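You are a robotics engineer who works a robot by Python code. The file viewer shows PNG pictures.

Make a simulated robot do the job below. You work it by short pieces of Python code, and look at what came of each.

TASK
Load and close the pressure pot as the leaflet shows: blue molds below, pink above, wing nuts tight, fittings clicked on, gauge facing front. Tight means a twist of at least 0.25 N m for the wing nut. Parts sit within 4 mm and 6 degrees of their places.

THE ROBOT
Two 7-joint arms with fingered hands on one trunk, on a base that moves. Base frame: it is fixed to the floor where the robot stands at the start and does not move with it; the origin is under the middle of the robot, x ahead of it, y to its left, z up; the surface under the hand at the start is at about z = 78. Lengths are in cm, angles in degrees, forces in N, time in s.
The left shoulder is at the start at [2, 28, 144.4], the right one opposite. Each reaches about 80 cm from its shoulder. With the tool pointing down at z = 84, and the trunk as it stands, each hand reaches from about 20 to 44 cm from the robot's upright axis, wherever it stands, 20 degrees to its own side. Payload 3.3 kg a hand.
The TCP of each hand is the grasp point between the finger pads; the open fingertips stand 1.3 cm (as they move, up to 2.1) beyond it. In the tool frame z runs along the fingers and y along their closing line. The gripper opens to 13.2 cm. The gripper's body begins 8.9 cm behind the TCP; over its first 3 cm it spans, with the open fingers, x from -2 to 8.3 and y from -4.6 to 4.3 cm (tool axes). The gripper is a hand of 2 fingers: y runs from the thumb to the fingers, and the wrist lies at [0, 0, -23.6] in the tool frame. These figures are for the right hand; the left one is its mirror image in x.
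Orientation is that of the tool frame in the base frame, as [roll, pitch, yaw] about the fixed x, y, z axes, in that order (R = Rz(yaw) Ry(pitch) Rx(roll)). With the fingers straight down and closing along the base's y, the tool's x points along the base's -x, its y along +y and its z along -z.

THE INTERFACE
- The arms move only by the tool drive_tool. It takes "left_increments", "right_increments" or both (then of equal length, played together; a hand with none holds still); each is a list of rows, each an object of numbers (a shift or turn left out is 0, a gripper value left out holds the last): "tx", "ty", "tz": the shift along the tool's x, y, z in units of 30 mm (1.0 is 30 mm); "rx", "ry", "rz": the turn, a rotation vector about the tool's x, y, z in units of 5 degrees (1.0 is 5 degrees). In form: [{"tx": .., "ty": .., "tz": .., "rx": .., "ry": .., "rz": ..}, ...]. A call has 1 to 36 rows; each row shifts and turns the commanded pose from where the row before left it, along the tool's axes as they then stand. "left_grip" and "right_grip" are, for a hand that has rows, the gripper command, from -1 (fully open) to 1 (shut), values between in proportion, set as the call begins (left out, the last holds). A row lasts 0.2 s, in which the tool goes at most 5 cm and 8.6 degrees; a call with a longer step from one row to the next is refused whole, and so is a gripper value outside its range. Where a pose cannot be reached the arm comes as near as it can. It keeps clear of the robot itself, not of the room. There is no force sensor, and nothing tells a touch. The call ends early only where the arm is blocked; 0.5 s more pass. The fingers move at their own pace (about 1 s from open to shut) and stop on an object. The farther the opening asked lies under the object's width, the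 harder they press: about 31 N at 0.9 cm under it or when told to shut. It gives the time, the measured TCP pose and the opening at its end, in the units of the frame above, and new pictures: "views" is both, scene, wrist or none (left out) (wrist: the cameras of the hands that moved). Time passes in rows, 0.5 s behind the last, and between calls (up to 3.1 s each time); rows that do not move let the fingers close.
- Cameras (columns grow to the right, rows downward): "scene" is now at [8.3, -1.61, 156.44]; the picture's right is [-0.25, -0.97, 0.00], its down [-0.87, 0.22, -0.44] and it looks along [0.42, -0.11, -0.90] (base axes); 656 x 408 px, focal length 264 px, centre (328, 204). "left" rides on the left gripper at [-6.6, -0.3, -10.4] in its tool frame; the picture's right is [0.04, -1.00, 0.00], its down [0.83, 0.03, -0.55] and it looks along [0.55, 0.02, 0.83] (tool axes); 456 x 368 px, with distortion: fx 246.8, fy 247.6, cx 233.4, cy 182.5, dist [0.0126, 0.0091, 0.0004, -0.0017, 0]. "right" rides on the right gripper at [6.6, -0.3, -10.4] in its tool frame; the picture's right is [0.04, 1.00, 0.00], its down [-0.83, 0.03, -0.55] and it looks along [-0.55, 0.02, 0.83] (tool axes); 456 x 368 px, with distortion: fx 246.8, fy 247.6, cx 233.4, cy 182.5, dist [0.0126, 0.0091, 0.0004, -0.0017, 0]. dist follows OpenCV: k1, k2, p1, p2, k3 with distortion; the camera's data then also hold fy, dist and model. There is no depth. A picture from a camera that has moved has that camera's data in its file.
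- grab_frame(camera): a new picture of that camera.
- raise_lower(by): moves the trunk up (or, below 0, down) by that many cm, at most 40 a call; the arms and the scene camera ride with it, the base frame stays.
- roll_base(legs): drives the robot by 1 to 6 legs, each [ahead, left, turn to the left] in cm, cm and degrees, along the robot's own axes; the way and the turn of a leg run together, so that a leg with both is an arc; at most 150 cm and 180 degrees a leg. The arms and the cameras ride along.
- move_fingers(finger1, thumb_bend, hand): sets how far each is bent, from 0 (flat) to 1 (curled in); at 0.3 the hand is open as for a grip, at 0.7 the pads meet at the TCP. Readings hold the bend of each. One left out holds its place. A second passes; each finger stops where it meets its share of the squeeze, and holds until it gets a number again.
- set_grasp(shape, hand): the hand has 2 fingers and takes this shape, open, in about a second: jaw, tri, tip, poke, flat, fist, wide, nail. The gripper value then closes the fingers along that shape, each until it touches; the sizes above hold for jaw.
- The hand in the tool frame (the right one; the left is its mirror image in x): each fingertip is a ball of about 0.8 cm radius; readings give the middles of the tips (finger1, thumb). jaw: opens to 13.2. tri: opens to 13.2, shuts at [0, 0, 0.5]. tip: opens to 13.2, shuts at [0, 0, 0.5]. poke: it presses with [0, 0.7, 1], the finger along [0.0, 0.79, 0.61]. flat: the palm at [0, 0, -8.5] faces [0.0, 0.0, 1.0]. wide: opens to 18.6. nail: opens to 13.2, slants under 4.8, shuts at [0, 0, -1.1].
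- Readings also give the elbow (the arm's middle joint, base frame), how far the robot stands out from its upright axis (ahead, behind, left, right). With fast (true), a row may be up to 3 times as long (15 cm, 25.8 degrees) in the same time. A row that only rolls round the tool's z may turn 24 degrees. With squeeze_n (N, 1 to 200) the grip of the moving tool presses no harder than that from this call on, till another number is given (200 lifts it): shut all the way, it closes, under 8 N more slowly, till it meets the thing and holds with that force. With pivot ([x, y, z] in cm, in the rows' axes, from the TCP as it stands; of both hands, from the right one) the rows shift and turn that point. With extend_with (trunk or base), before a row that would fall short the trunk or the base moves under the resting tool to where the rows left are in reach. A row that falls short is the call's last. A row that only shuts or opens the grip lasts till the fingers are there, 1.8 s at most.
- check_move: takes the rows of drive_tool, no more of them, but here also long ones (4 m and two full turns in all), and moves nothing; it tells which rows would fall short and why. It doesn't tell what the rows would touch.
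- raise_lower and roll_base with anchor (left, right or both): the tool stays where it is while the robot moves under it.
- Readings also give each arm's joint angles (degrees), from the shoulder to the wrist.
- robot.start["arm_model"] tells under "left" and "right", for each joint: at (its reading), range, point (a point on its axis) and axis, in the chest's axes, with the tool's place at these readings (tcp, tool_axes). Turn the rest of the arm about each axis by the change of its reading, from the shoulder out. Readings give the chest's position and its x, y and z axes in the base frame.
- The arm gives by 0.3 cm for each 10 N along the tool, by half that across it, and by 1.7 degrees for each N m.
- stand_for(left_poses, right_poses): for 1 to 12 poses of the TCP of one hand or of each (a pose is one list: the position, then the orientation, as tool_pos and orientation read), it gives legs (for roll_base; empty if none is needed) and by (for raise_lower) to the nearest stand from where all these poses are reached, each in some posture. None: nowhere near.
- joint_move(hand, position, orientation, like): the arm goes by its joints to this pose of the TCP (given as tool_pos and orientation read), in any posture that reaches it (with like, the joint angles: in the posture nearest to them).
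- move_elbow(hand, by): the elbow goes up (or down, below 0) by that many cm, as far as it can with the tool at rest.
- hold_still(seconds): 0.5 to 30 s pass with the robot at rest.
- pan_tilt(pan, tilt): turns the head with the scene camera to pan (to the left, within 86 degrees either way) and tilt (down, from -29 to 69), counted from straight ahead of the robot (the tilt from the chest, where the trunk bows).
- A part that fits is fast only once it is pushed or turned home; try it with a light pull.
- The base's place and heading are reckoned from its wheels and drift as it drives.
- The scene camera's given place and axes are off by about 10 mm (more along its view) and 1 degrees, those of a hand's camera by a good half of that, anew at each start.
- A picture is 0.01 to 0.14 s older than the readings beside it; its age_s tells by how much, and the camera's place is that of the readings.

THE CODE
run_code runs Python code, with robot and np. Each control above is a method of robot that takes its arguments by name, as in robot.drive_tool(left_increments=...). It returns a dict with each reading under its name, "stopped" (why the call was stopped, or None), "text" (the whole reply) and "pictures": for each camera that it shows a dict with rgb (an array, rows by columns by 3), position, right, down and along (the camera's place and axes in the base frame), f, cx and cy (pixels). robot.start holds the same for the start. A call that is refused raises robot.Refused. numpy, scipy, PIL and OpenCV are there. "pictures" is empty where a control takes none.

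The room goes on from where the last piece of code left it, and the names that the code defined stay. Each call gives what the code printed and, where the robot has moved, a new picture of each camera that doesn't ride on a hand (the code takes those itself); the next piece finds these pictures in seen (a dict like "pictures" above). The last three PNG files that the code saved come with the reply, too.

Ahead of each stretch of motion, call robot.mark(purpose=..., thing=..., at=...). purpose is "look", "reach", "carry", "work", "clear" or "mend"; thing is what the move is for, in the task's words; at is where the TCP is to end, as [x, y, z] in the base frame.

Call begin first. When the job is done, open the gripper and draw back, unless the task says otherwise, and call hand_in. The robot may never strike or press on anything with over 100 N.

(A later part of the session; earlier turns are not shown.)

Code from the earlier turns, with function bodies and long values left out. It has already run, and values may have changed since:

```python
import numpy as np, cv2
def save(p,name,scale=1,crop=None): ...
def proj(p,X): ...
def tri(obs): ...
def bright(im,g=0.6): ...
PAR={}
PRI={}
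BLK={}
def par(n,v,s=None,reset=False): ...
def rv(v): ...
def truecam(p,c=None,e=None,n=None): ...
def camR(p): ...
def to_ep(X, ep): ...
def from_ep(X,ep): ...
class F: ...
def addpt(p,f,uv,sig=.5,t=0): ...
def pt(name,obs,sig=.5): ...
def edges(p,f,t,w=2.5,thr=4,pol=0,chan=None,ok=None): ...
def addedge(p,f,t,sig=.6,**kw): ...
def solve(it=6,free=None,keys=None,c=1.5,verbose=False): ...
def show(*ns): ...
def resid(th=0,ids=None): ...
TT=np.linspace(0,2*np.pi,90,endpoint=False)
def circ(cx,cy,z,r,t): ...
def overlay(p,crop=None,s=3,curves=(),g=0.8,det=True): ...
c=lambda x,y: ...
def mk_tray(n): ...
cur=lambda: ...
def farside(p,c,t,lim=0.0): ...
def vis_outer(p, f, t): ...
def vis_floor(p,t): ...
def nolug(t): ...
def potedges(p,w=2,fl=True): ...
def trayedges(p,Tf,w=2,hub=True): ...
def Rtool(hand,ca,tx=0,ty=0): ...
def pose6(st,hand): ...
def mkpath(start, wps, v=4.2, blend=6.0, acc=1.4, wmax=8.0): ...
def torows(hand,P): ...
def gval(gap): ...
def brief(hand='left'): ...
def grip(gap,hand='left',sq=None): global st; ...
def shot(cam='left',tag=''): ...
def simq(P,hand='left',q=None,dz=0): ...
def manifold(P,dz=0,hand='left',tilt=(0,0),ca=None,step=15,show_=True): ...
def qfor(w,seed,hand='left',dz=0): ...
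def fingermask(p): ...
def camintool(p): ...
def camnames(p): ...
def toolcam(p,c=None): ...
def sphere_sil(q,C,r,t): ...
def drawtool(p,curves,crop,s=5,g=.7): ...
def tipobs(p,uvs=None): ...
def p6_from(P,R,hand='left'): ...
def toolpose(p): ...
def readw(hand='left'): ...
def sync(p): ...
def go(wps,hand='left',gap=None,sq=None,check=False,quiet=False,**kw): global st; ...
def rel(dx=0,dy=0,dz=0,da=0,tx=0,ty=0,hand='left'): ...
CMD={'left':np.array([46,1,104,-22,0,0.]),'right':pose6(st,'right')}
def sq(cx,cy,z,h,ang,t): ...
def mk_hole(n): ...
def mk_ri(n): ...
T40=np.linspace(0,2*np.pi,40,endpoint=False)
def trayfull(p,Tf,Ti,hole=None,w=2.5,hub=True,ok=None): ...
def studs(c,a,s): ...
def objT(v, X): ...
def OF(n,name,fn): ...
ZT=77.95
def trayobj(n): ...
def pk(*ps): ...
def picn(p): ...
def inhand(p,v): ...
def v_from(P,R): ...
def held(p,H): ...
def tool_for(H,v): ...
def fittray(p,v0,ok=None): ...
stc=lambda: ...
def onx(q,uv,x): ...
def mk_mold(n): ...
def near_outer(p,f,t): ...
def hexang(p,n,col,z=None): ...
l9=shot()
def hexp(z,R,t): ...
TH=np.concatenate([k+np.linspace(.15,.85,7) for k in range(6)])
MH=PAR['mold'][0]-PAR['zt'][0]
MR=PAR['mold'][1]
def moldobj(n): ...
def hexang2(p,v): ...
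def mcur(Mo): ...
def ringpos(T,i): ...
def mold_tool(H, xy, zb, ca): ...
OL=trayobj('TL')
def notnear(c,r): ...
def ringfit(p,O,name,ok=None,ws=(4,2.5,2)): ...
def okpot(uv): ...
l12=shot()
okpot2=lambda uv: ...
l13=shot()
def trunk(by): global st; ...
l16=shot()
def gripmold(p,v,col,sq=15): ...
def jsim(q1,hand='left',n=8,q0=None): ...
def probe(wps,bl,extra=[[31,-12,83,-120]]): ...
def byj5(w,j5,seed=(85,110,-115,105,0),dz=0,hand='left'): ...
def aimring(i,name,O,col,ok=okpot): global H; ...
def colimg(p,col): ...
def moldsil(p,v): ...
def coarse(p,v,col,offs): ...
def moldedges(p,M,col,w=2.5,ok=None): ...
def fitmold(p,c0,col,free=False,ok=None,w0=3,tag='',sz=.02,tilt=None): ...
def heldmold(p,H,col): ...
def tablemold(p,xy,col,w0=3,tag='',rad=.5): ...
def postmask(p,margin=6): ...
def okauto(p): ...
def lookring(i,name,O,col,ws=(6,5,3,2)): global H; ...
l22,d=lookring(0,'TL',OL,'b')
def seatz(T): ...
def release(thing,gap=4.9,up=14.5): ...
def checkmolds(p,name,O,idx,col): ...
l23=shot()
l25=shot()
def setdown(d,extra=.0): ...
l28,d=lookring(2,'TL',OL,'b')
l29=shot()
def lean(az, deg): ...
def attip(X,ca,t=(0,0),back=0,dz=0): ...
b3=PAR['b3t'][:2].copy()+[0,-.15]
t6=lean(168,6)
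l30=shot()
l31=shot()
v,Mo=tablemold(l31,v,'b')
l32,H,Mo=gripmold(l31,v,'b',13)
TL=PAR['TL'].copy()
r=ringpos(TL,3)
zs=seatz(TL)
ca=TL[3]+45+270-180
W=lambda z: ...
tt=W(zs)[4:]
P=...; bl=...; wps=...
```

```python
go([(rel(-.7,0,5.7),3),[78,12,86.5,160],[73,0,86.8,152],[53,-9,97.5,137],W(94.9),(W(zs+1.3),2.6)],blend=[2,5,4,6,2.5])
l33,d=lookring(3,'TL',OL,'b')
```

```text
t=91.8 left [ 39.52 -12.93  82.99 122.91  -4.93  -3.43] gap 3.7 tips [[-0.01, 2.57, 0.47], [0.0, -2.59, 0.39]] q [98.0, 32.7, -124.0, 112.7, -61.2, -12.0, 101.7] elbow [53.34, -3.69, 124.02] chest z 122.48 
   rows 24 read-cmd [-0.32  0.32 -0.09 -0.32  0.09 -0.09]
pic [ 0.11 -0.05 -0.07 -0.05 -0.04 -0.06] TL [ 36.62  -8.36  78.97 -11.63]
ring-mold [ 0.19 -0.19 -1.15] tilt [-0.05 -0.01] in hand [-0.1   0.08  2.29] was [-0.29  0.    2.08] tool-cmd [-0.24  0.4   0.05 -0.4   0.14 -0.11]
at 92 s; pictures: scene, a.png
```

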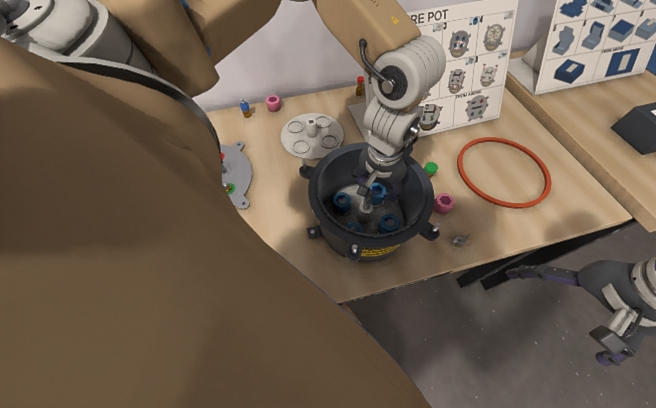

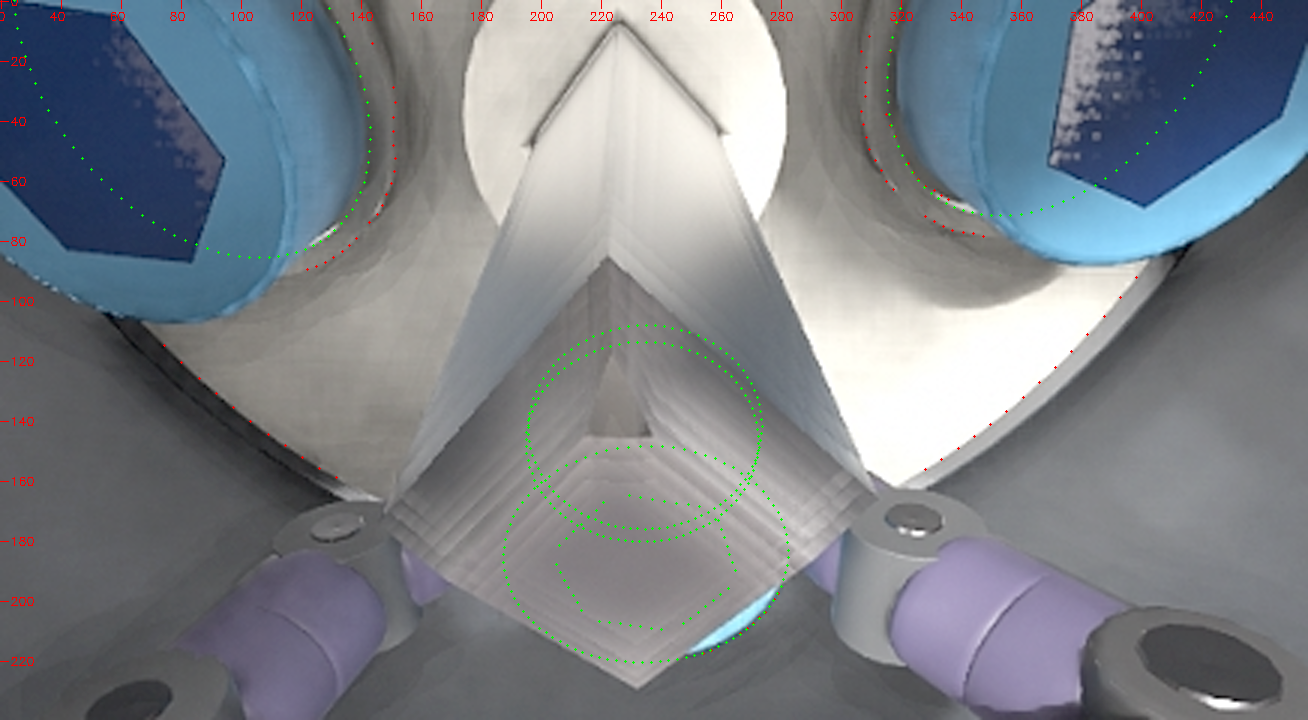

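```python
v32,_=heldmold(l32,(np.array([-.29,0,2.08]),H[1]),'b'); Hold=inhand(l32,v32); print(Hold[0],v32)
v=held(l33,Hold); n='m%d'%l33['id']; par(n,v,[.05,.05,.3,1,.01,.01],reset=True); Mo=moldobj(n)
for k in pk(l33):
    if k[1].startswith(n): BLK.pop(k)
oks=lambda uv:(uv[:,0]>252)&(uv[:,0]<276)&(uv[:,1]>198)
for w in (4,2):
    moldedges(l33,Mo,'b',w,oks); solve(3,free=[n],keys=[k for k in pk(l33) if k[1].startswith(n)])
v2=PAR[n].copy(); T=PAR['TL']; print(v,v2,inhand(l33,v2)[0]); d=np.r_[ringpos(T,3)-v2[:2],seatz(T)-v2[2]]; print(d)
s5=shot('scene'); potedges(s5,w=3,fl=False); solve(3,free=[picn(s5)],keys=pk(s5))
a=overlay(l33,(220,170,310,240),8,curves=mcur(Mo)[:1],g=.7)
cv=[Mo[0](T40)]+[circ(*ringpos(T,i),seatz(T)+MH,MR,T40) for i in range(3)]
b=overlay(s5,(325,172,405,242),8,curves=cv,g=.6,det=False); save(np.hstack([a,b]),'a.png')
```

```text
[-0.3   0.01  2.05] [88.31 24.32 78.17 -2.74 -0.3  -0.36]
[ 39.55 -12.78  81.06 -48.03  -0.31  -0.19] [ 39.51 -12.82  81.01 -48.03  -0.31  -0.19] [-0.3   0.07  2.1 ]
[ 0.3  -0.37 -1.32]
at 92 s; pictures: a.png
```

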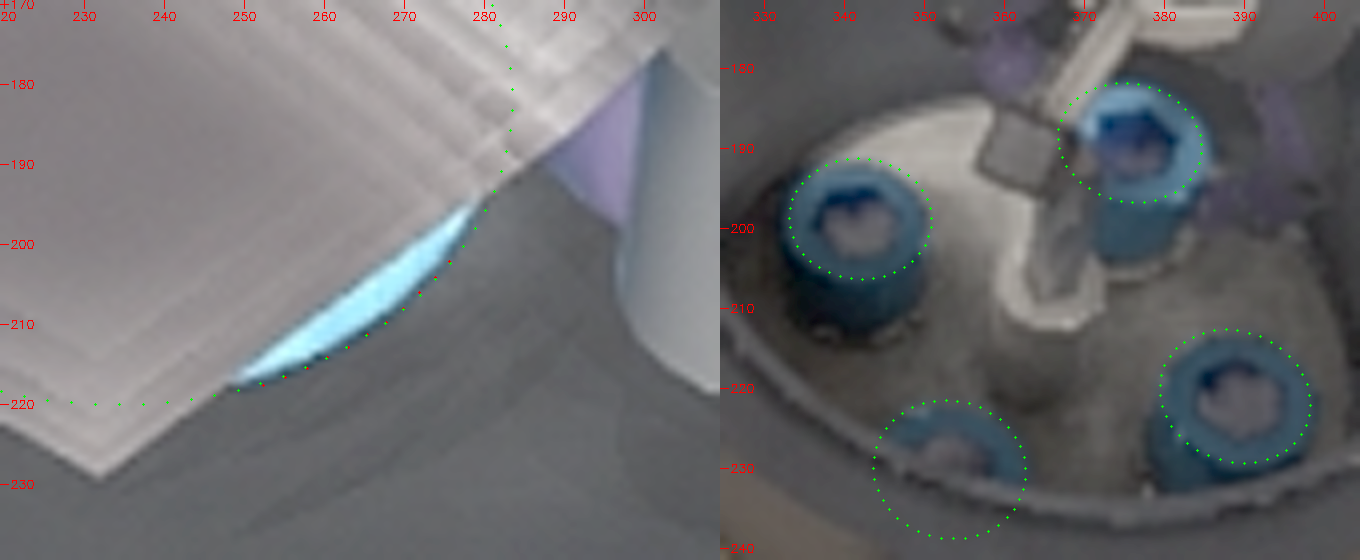

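```python
sync(l33); H=inhand(l33,v2)
go([(rel(d[0],d[1],-.55),.4),(rel(d[0],d[1],d[2]+.04),.5)],blend=.05)
l34=shot(); PRI[picn(l34)]=(np.zeros(6),np.array([.12,.12,.12,.1,.1,.1]))
okb=okauto(l34); ringfit(l34,OL,'TL',lambda uv:okb(uv)&(np.abs(uv[:,0]-233)>75),ws=(6,5,3,2)); v=held(l34,H); T=PAR['TL']; print(PAR[picn(l34)],np.r_[ringpos(T,3)-v[:2],seatz(T)-v[2]])
save(overlay(l34,(0,0,456,300),3,curves=[f(TT) for f in OL[1]],g=.7),'a.png')
s6=shot('scene'); PAR[picn(s6)]=PAR[picn(s5)].copy(); save(overlay(s6,(325,172,405,242),8,curves=[circ(*ringpos(T,i),seatz(T)+MH,MR,T40) for i in range(4)],g=.6,det=False),'b.png')
```

```text
sync: seen-cmd [-0.24  0.4   0.05 -0.4   0.14 -0.11]  read-cmd [-0.32  0.32 -0.09 -0.32  0.09 -0.09]
t=93.1 left [ 39.88 -13.36  81.77 122.81  -5.02  -3.47] gap 3.7 tips [[-0.01, 2.57, 0.47], [0.0, -2.59, 0.39]] q [96.1, 32.7, -124.5, 110.1, -59.8, -12.6, 99.2] elbow [53.13, -3.22, 123.13] chest z 122.48 
   rows 4 read-cmd [-0.02 -0.14 -0.08 -0.01 -0.14 -0.03]
[ 0.13 -0.06 -0.03 -0.05 -0.04 -0.05] [-0.03 -0.02 -0.16]
at 93 s; pictures: scene, a.png, b.png
```

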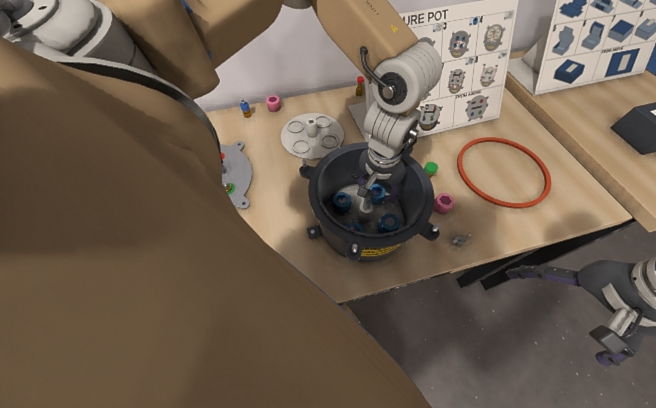

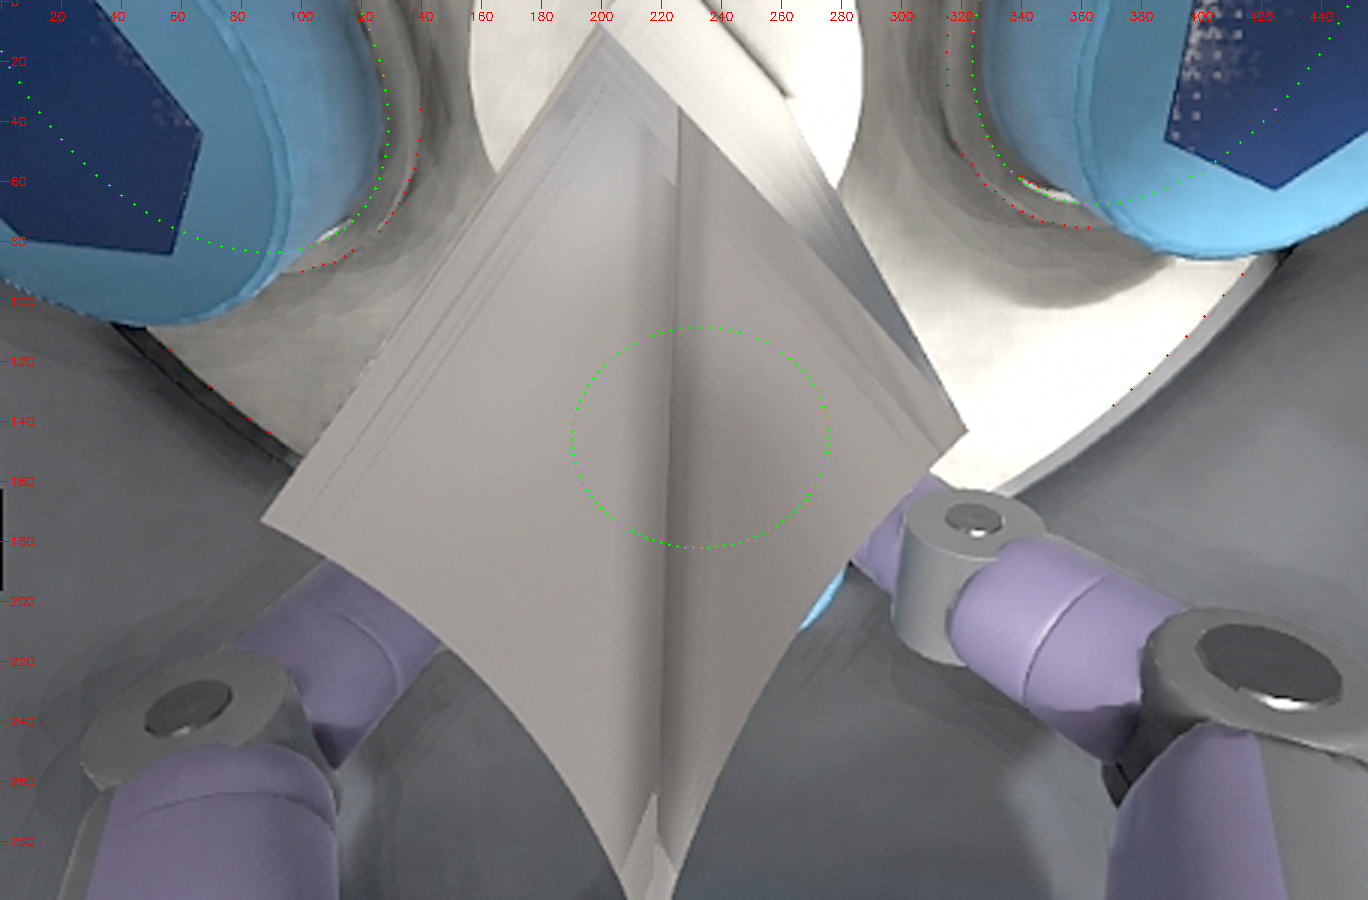

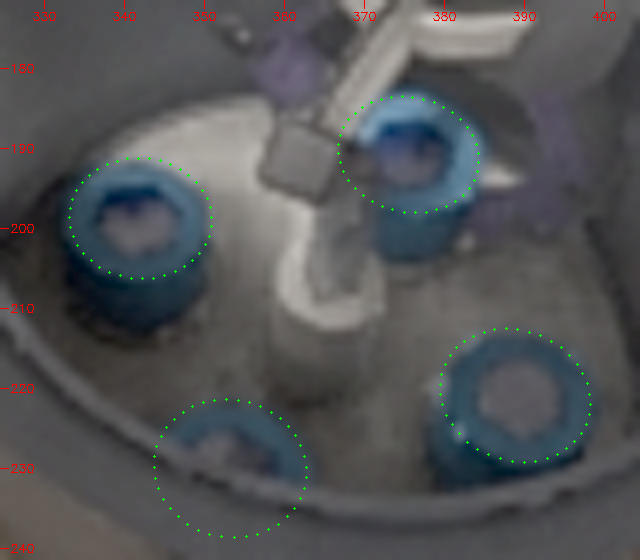

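```python
release('blue mold')
l35=shot(); cv=checkmolds(l35,'TL',OL,[3,0,2],'b'); sync(l35); save(overlay(l35,(100,0,380,200),4,curves=cv,g=.7,det=False),'a.png')
tB=PAR['tB'].copy(); caB=tB[2]+90
robot.mark(purpose='reach',thing='second tray',at=[float(tB[0]),float(tB[1]),81.5])
wps=[[55,-10,97,100],[tB[0],tB[1],92,caB],[tB[0],tB[1],87.5,caB]]
P=go(wps+[[tB[0],tB[1],81.5,caB]],check=True); print(np.round(simq(P)[::3]))
```

```text
t=94.0 left [ 39.96 -13.55  81.68 122.92  -5.04  -3.62] gap 4.82 tips [[-0.07, 3.21, 0.5], [-0.02, -3.17, 0.42]] q [95.9, 32.7, -124.6, 109.8, -59.6, -12.7, 98.9] elbow [53.51, -3.39, 123.22] chest z 122.48 
t=95.6 left [ 39.86 -13.41  96.33 122.91  -5.1   -3.54] gap 4.94 tips [[-0.07, 3.21, 0.5], [-0.01, -3.25, 0.35]] q [119.1, 36.3, -117.3, 121.5, -72.0, 7.8, 106.7] elbow [54.09, 0.21, 132.81] chest z 122.16 
   rows 6 read-cmd [-0.04 -0.19 -0.02  0.09 -0.21 -0.09]
ring 3 offset [0.04 0.05] dz 0.60 tilt [-2.77 -3.52]
ring 0 offset [-0.01  0.03] dz 0.42 tilt [ 0.26 -0.49]
ring 2 offset [ 0.08 -0.06] dz 0.39 tilt [-0.77 -0.23]
sync: seen-cmd [ 0.   -0.09  0.05  0.07 -0.03 -0.12]  read-cmd [-0.04 -0.19 -0.02  0.09 -0.21 -0.09]
12 rows; every row is in reach
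[[  40.  -13.   96.  123.  119.   36. -118.  120.  -72.    8.  105.    0.    0.   54.   -0.  133.]
 [  47.  -12.   97.  112.  122.   49. -123.  117.  -74.   11.   78.    0.    0.   59.    5.  132.]
 [  59.  -10.   95.   93.  126.   61. -133.  100.  -76.   14.   29.    0.    0.   62.   10.  130.]
 [  67.   -9.   89.   77.  116.   61. -141.   79.  -63.   17.   -5.    0.    0.   63.    9.  127.]
 [  67.   -9.   82.   77.  102.   58. -140.   73.  -51.   16.   -3.    0.    0.   62.    7.  123.]]
at 96 s; pictures: scene, a.png
```

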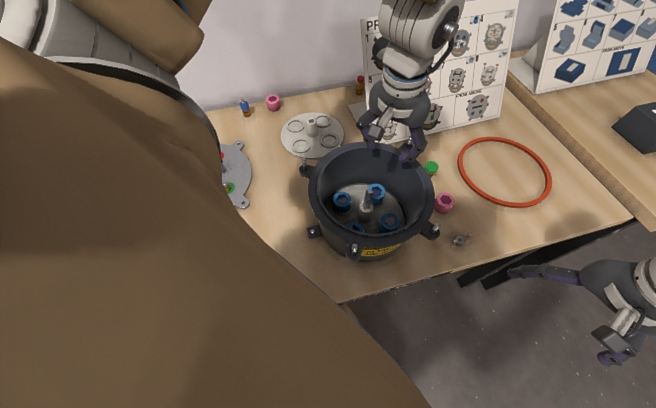

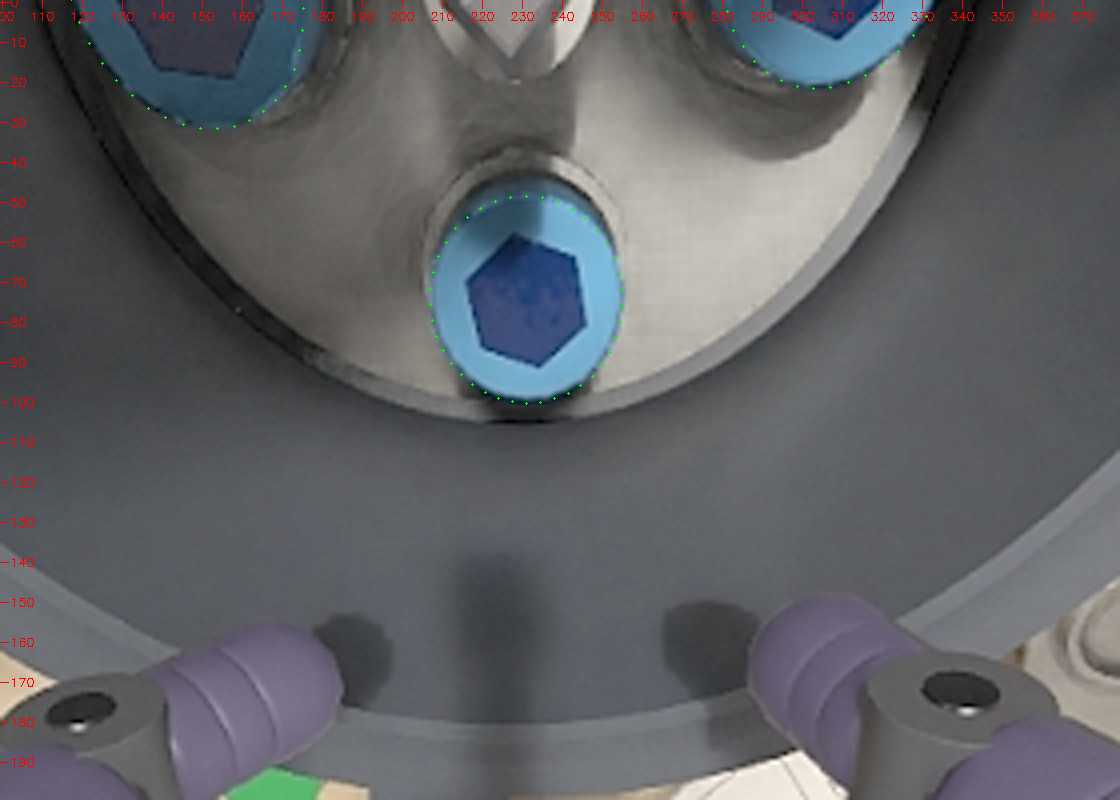

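```python
s7=shot('scene'); s7['rgb']=np.mean([robot.grab_frame(camera='scene')['pictures']['scene']['rgb'].astype(float) for i in range(5)],0).astype(np.uint8)
T=PAR['TL']
for w in (3,2): potedges(s7,w=w,fl=False); solve(3,free=[picn(s7)],keys=pk(s7))
def topcentre(p,r,z,col):
    n='c%d'%p['id']; par(n,[*r,z,0,0,0],[1,1,.001,30,.001,.001],reset=True); Mo=moldobj(n); ks=lambda:[k for k in pk(p) if k[1].startswith(n)]
    for k in ks(): BLK.pop(k)
    PAR[n][3]=hexang2(p,PAR[n]); PRI[n][0][3]=PAR[n][3]
    for w in (2.5,1.8,1.8):
        addedge(p,Mo[2],TH,w=w,thr=3,pol=-1 if False else 1,chan=[-.6,1,0] if col=='b' else [.3,.7,0]); solve(3,free=[n],keys=ks())
    return PAR[n].copy()
for i,p in [(3,l35),(2,l29),(0,l23),(1,l13)]:
    r=ringpos(T,i); a=topcentre(p,r,seatz(T),'b'); msg='ring %d hand view offset %s'%(i,a[:2]-r)
    if i!=1:
        b=topcentre(s7,r,seatz(T),'b'); X,res=tri([(truecam(p),proj(truecam(p),a[:3]+[0,0,MH])),(truecam(s7),proj(truecam(s7),b[:3]+[0,0,MH]))])
        msg+=' head view offset %s top %s'%(b[:2]-r,X-[*r,seatz(T)+MH])
    print(msg)
save(np.hstack([overlay(s7,(325,172,405,242),8,curves=[circ(*ringpos(T,i),seatz(T)+MH,MR,T40) for i in range(4)],g=.6,det=False),overlay(l35,(195,30,275,100),8,curves=[circ(*ringpos(T,3),seatz(T)+MH,MR,T40)],g=.6,det=False)]),'a.png')
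```

```text
ring 3 hand view offset [-0.07  0.09] head view offset [-0.08  0.09] top [-0.07  0.08 -0.02]
ring 2 hand view offset [ 0.02 -0.07] head view offset [-0.11 -0.02] top [-0.04 -0.11 -0.22]
ring 0 hand view offset [0.11 0.09] head view offset [-0.1   0.18] top [ 0.13  0.1  -0.33]
ring 1 hand view offset [0.04 0.02]
at 96 s; pictures: a.png
```

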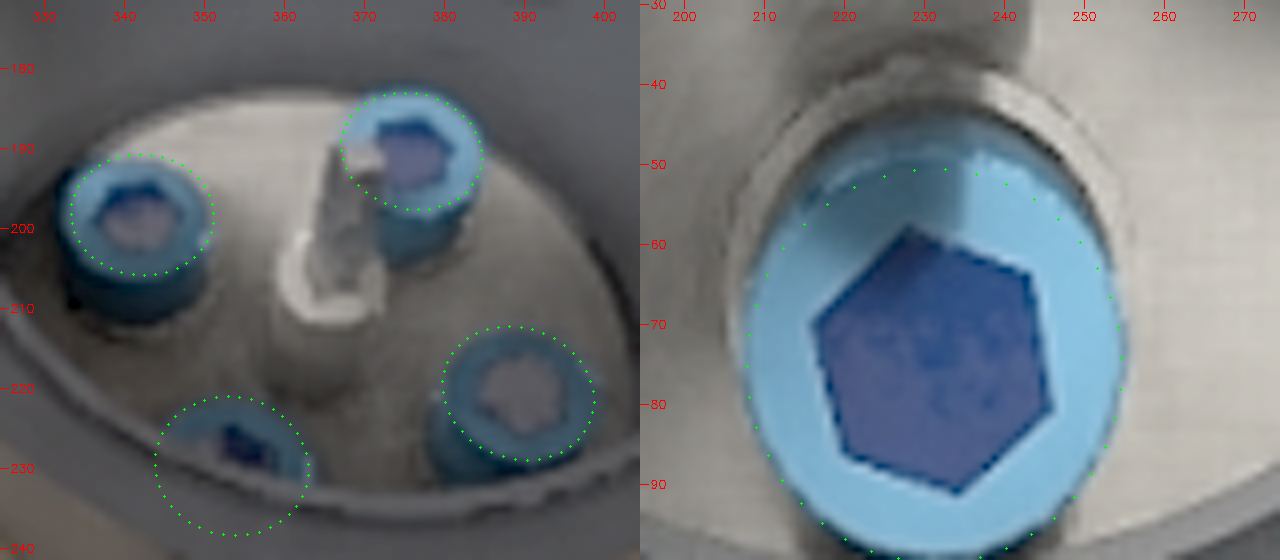

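```python
r=ringpos(T,3); ca=T[3]+135
robot.mark(purpose='mend',thing='blue mold',at=[float(r[0]),float(r[1]),82.4])
go([[r[0],r[1],92,ca],([r[0],r[1],82.9,ca],2.6)],blend=2)
l36=shot(); PRI[picn(l36)]=(np.zeros(6),np.array([.12,.12,.12,.1,.1,.1])); ringfit(l36,OL,'TL',okauto(l36),ws=(6,5,3,2)); T=PAR['TL']; r=ringpos(T,3)
v,Mo=fitmold(l36,np.r_[r,seatz(T)+.1,0,-2,-2.5],'b',free=True); print(v,r,seatz(T),p6_from(*toolpose(l36)))
save(overlay(l36,(150,70,320,230),7,curves=mcur(Mo)+[OL[1][3](TT)],g=.7),'a.png')
```

```text
t=97.4 left [ 39.79 -13.33  82.82 123.4   -0.11  -0.19] gap 4.94 tips [[-0.07, 3.21, 0.5], [-0.01, -3.25, 0.35]] q [98.1, 33.8, -124.0, 106.4, -59.6, -3.0, 95.5] elbow [53.92, -2.73, 123.64] chest z 122.44 
   rows 7 read-cmd [ 0.01 -0.11 -0.08  0.12 -0.11 -0.19]
[ 39.84 -13.2   79.93  12.16  -4.17  -3.33] [ 39.81 -13.19] 79.70340946080618 [ 39.89 -13.14  82.92 123.33  -0.03  -0.2 ]
at 97 s; pictures: scene, a.png
```

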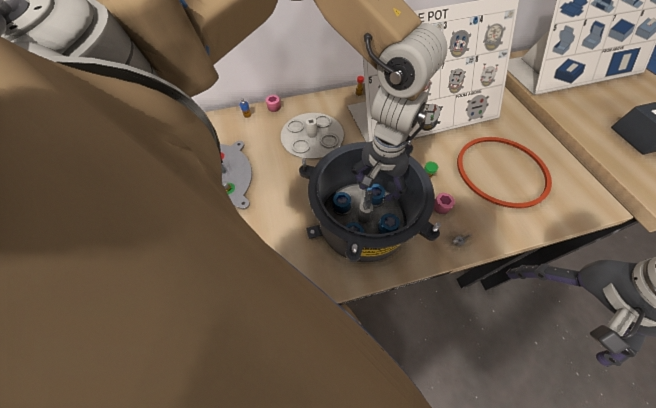

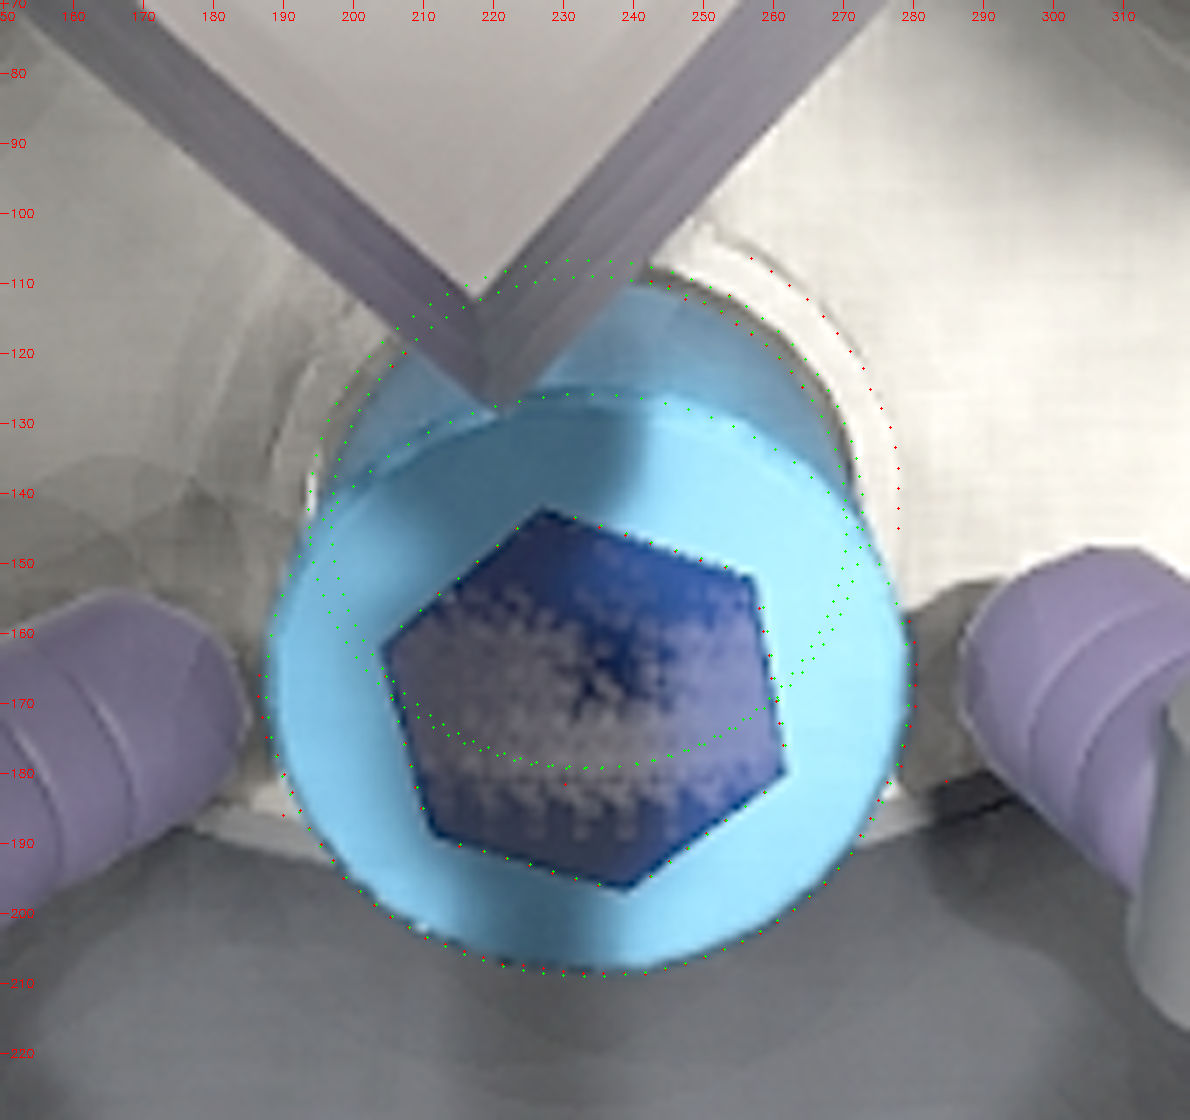

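```python
sync(l36)
ax=objT(v,np.array([0,0,2.0])); go([([ax[0],ax[1],82.4,CMD['left'][3]],.5)])
grip(0,sq=8)
inw=(PAR['potc']-r); inw/=np.linalg.norm(inw)
go([(rel(*(inw*.22),0),.3)])
grip(4.9)
l37=shot(); PRI[picn(l37)]=(np.zeros(6),np.array([.12,.12,.12,.1,.1,.1])); ringfit(l37,OL,'TL',okauto(l37),ws=(6,5,3,2)); T=PAR['TL']; r=ringpos(T,3)
v,Mo=fitmold(l37,np.r_[r,seatz(T),0,0,0],'b',free=True,w0=5); print(v,r,seatz(T),p6_from(*toolpose(l37)))
save(overlay(l37,(150,70,320,230),7,curves=mcur(Mo)+[OL[1][3](TT)],g=.7),'a.png')
```

```text
sync: seen-cmd [ 0.11  0.09  0.02  0.04 -0.03 -0.2 ]  read-cmd [ 0.01 -0.11 -0.08  0.12 -0.11 -0.19]
t=98.1 left [ 39.56 -13.25  82.28 123.4    0.09   0.42] gap 4.94 tips [[-0.07, 3.21, 0.5], [-0.01, -3.25, 0.35]] q [97.2, 33.7, -123.9, 105.6, -58.9, -2.9, 94.8] elbow [53.94, -2.93, 123.38] chest z 122.44 
   rows 2 read-cmd [-0.17 -0.19 -0.12  0.07  0.09  0.42]
t=99.4 left [ 39.56 -13.27  82.29 123.4    0.09   0.42] gap 3.9 tips [[-0.04, 2.61, 0.53], [-0.04, -2.66, 0.43]] q [97.2, 33.7, -123.9, 105.6, -58.9, -2.9, 94.8] elbow [53.94, -2.93, 123.38] chest z 122.44 
t=100.1 left [ 39.58 -13.1   82.15 123.4    0.09   0.42] gap 3.82 tips [[-0.04, 2.61, 0.53], [-0.04, -2.66, 0.43]] q [97.1, 33.7, -123.9, 106.1, -58.9, -3.2, 95.2] elbow [53.94, -2.93, 123.38] chest z 122.44 
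   rows 1 read-cmd [-0.03 -0.22 -0.25  0.07  0.09  0.42]
t=101.2 left [ 39.59 -13.1   82.15 123.4    0.09   0.42] gap 4.85 tips [[0.02, 3.23, 0.44], [0.04, -3.26, 0.45]] q [97.1, 33.8, -123.9, 106.1, -58.9, -3.2, 95.2] elbow [53.94, -2.93, 123.38] chest z 122.44 
[ 39.67 -12.95  79.78  12.45   0.64   0.2 ] [ 39.8 -13.2] 79.69078891404398 [ 39.62 -13.    82.38 123.33   0.18   0.4 ]
at 101 s; pictures: scene, a.png
```

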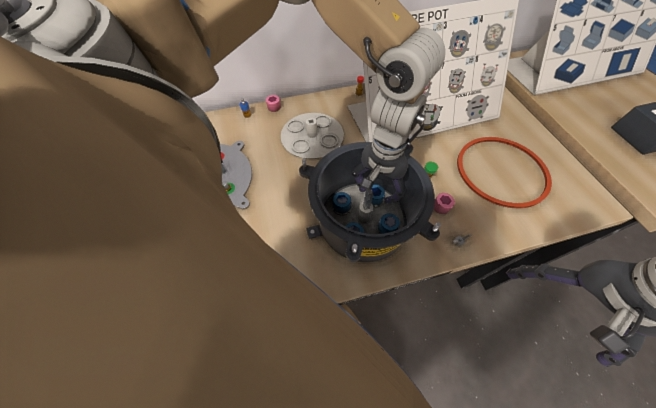

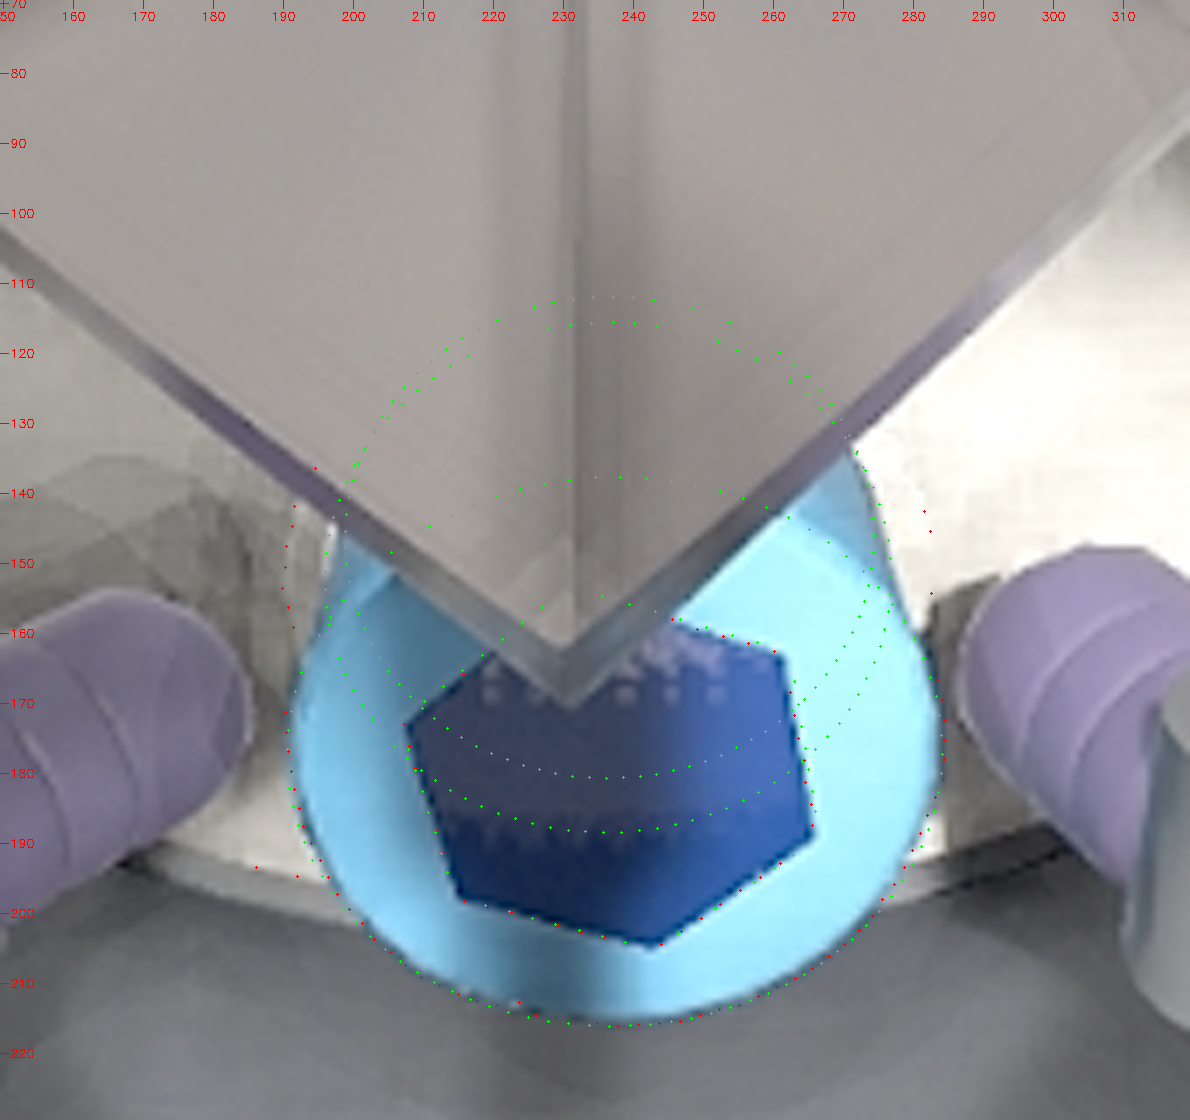

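```python
def collin(p,col):
    im=p['rgb'].astype(float); return im@np.array([-1,.6,.4]) if col=='b' else im@np.array([.8,-1.1,.3])
def moldedges(p,M,col,w=2.5,ok=None):
    pp=dict(p); q=truecam(p); X=M[0](TT); n=X-X.mean(0); d=q['position']-X; d[:,2]=0; c=(n*d).sum(1)/np.linalg.norm(d,axis=1)/np.linalg.norm(n,axis=1)
    pp['rgb']=np.repeat(collin(p,col)[...,None],3,-1)
    if p['cam']!='scene':
        if 'fm' not in p: p['fm']=fingermask(p)
        pp['fm']=cv2.erode(p['fm'],np.ones((7,7),np.uint8))
    a=addedge(pp,M[0],TT[c<-.05],w=w,thr=4,pol=-1,ok=ok); b=addedge(pp,M[1],TT[c>.25],w=w,thr=4,pol=-1,sig=.8,ok=ok); return a,b
for p,i in [(l9,None),(l16,None),(l25,None),(l31,None),(l12,1),(l22,0),(l28,2),(l36,3),(l37,3),(l13,1),(l23,0),(l29,2),(l35,3)]:
    n='m%d'%p['id']; v0=PAR[n] if n in PAR else PAR[n+'r%d'%i]
    if p is l13: v0=np.r_[ringpos(T,1),79.5,0,0,0]
    v,Mo=fitmold(p,v0.copy(),'b',free=True); print(p['id'],i,'z %.2f'%v[2],'tilt',v[4:],'' if i is None else ('offset',v[:2]-ringpos(T,i),'inward %.2f'%((v[:2]-ringpos(T,i))@(T[:2]-ringpos(T,i))/5.78)))
robot.mark(purpose='clear',thing='blue mold',at=[float(x) for x in rel(dz=14.5)[:3]])
go([(rel(dz=5),2.5),rel(dz=14.5)])
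l38=shot(); cv=checkmolds(l38,'TL',OL,[3,0,2],'b'); sync(l38); save(overlay(l38,(100,0,380,200),4,curves=cv,g=.7,det=False),'a.png')
```

```text
15 None z 78.09 tilt [-0.38 -0.18] 
23 None z 78.11 tilt [ 0.04 -0.65] 
32 None z 78.09 tilt [ 0.72 -0.12] 
38 None z 78.07 tilt [0.11 0.85] 
18 1 z 79.50 tilt [-0.99 -1.22] ('offset', array([ 0.02, -0.11]), 'inward 0.11')
29 0 z 79.54 tilt [-0.23  0.78] ('offset', array([0.05, 0.07]), 'inward -0.08')
35 2 z 79.56 tilt [ 0.35 -1.69] ('offset', array([ 0.  , -0.09]), 'inward -0.04')
46 3 z 79.80 tilt [-3.95 -3.03] ('offset', array([ 0.06, -0.05]), 'inward -0.08')
47 3 z 79.65 tilt [1.12 0.85] ('offset', array([-0.12,  0.2 ]), 'inward 0.24')
19 1 z 79.73 tilt [ 0.11 -0.37] ('offset', array([ 0.06, -0.02]), 'inward 0.05')
30 0 z 79.70 tilt [-0.65 -1.05] ('offset', array([0.13, 0.02]), 'inward -0.12')
36 2 z 79.69 tilt [0.01 0.34] ('offset', array([ 0.  , -0.08]), 'inward -0.04')
44 3 z 79.83 tilt [-6.33 -3.32] ('offset', array([ 0.06, -0.22]), 'inward -0.21')
t=102.9 left [ 39.65 -13.02  96.95 123.4   -0.05   0.44] gap 4.85 tips [[0.02, 3.23, 0.44], [0.04, -3.26, 0.45]] q [117.3, 37.9, -115.6, 115.9, -72.7, 14.5, 100.9] elbow [55.05, 0.34, 132.15] chest z 122.51 
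   rows 6 read-cmd [ 0.04 -0.14  0.05  0.07 -0.05  0.44]
ring 3 offset [-0.01  0.07] dz -0.09 tilt [-0.44 -0.44]
ring 0 offset [0.07 0.05] dz 0.03 tilt [0.08 0.13]
ring 2 offset [ 0.01 -0.09] dz -0.07 tilt [0.39 0.27]
sync: seen-cmd [ 0.15 -0.13  0.01  0.    0.16  0.43]  read-cmd [ 0.04 -0.14  0.05  0.07 -0.05  0.44]
at 103 s; pictures: scene, a.png
```

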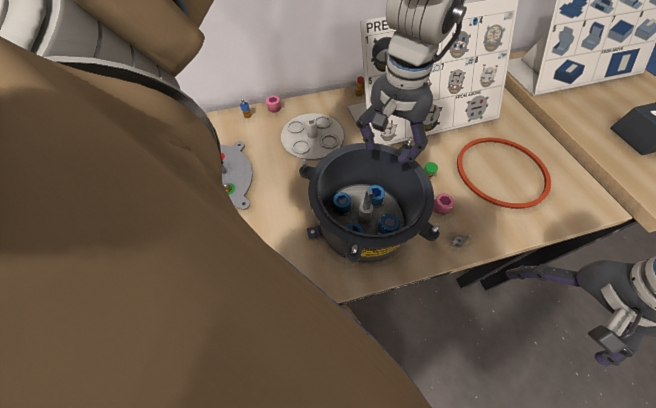

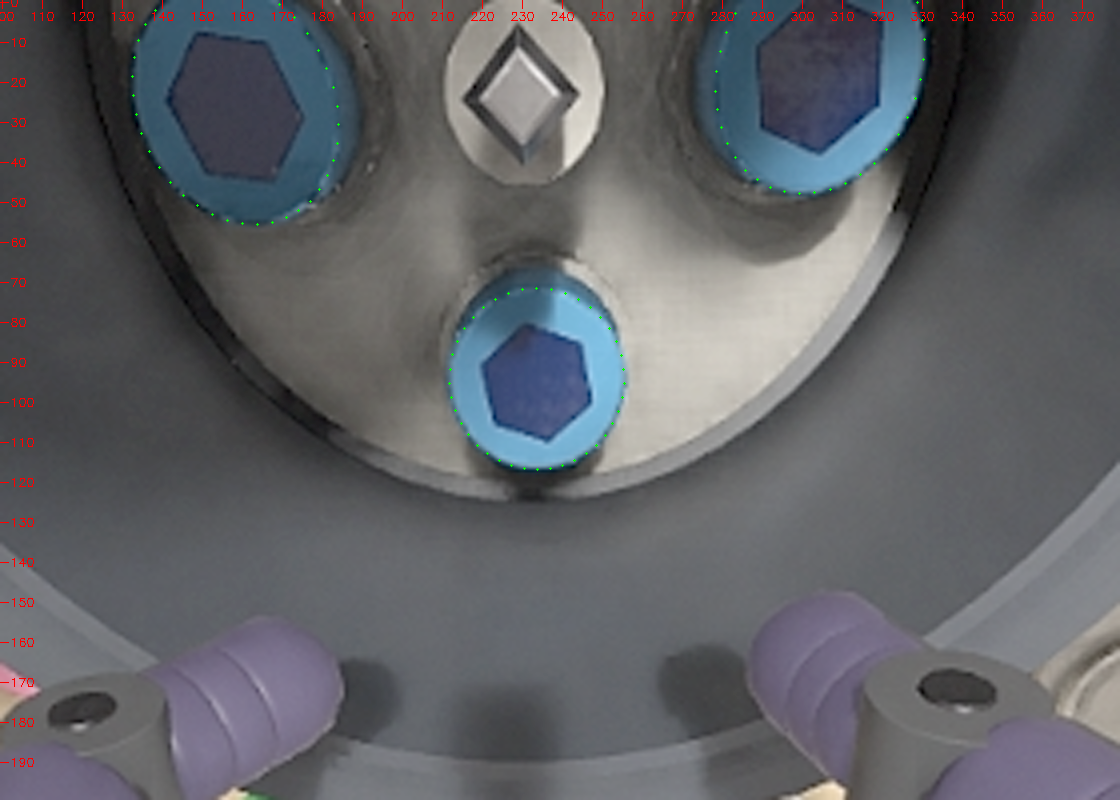

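```python
def seatz(T): return T[2]+.57
robot.mark(purpose='reach',thing='second tray',at=[float(tB[0]),float(tB[1]),81.5])
go([[55,-10,97,100],[tB[0],tB[1],92,caB],[tB[0],tB[1],86.5,caB]],gap=4.7)
l39=shot(); v,O=fittray(l39,np.r_[tB[:2],ZT,tB[2],0,0]); print(v,tB); sync(l39)
save(overlay(l39),'a.png')
```

```text
t=105.5 left [67.51 -9.34 86.4  77.2  -0.16 -0.27] gap 4.85 tips [[0.02, 3.23, 0.44], [0.04, -3.26, 0.45]] q [104.1, 65.0, -126.5, 77.6, -66.7, 10.1, -7.9] elbow [63.28, 9.61, 124.37] chest z 122.69 
   rows 11 read-cmd [ 0.09  0.14 -0.1   0.15 -0.16 -0.27]
[ 67.38  -9.5   77.9  -13.06   0.16   0.02] [ 67.42  -9.48 -12.95]
sync: seen-cmd [ 0.08  0.06 -0.1   0.04 -0.   -0.27]  read-cmd [ 0.09  0.14 -0.1   0.15 -0.16 -0.27]
at 106 s; pictures: scene, a.png
```

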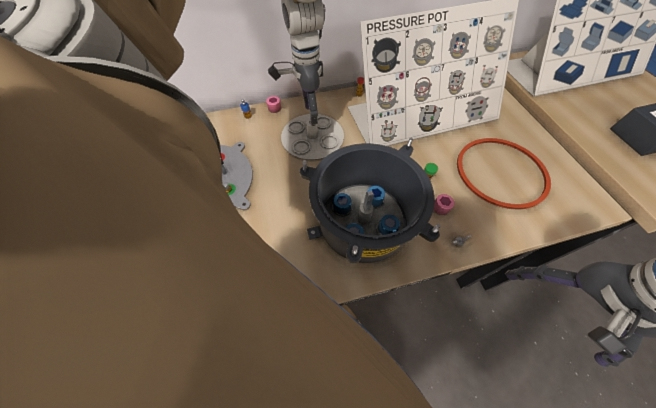

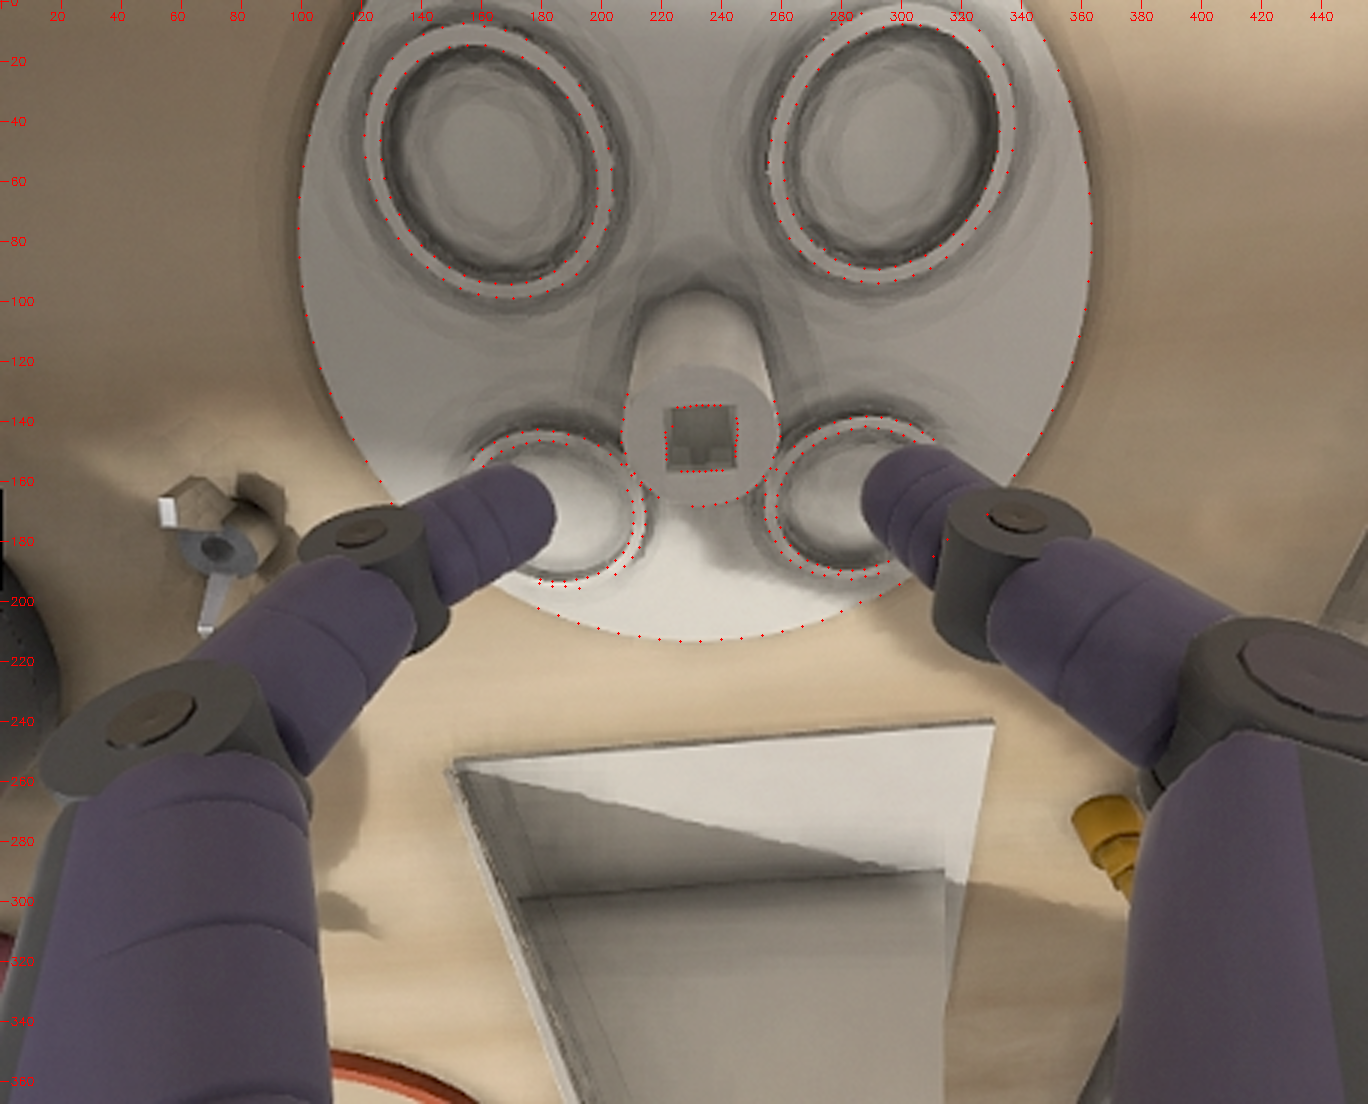

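```python
caB=v[3]+90
go([([v[0],v[1],81.4,caB],2.2)])
l40=shot(); v,O=fittray(l40,v); H=inhand(l40,v); print(v,H[0])
if abs(H[0][0])>.12:
    P,R=toolpose(l40); dd=R@[H[0][0],H[0][1],0]; go([(rel(dd[0],dd[1]),.3)])
grip(0,sq=15)
l41=shot(); v,O=fittray(l41,v); H=inhand(l41,v); print(v,H[0]); sync(l41)
save(overlay(l41),'a.png')
```

```text
t=106.7 left [67.22 -9.48 81.2  77.   -0.07  0.12] gap 4.85 tips [[0.02, 3.23, 0.44], [0.04, -3.26, 0.45]] q [91.9, 62.7, -122.2, 72.6, -59.5, 9.3, -8.8] elbow [62.85, 8.75, 121.93] chest z 122.8 
   rows 4 read-cmd [-0.16  0.02 -0.2   0.06 -0.07  0.12]
[ 67.59  -9.51  77.91 -12.96  -0.    -0.07] [-0.02 -0.16  3.45]
t=108.4 left [67.27 -9.62 81.31 77.   -0.19  0.04] gap 2.56 tips [[0.08, 2.11, 0.46], [0.05, -2.03, 0.39]] q [91.9, 62.6, -122.2, 72.4, -59.5, 9.3, -8.9] elbow [62.56, 8.12, 121.54] chest z 122.8 
[ 67.27  -9.48  77.92 -13.13  -0.     0.08] [-0.07  0.09  3.46]
sync: seen-cmd [-0.03 -0.05 -0.02 -0.05 -0.16  0.1 ]  read-cmd [-0.11 -0.12 -0.09  0.06 -0.19  0.04]
at 108 s; pictures: scene, a.png
```

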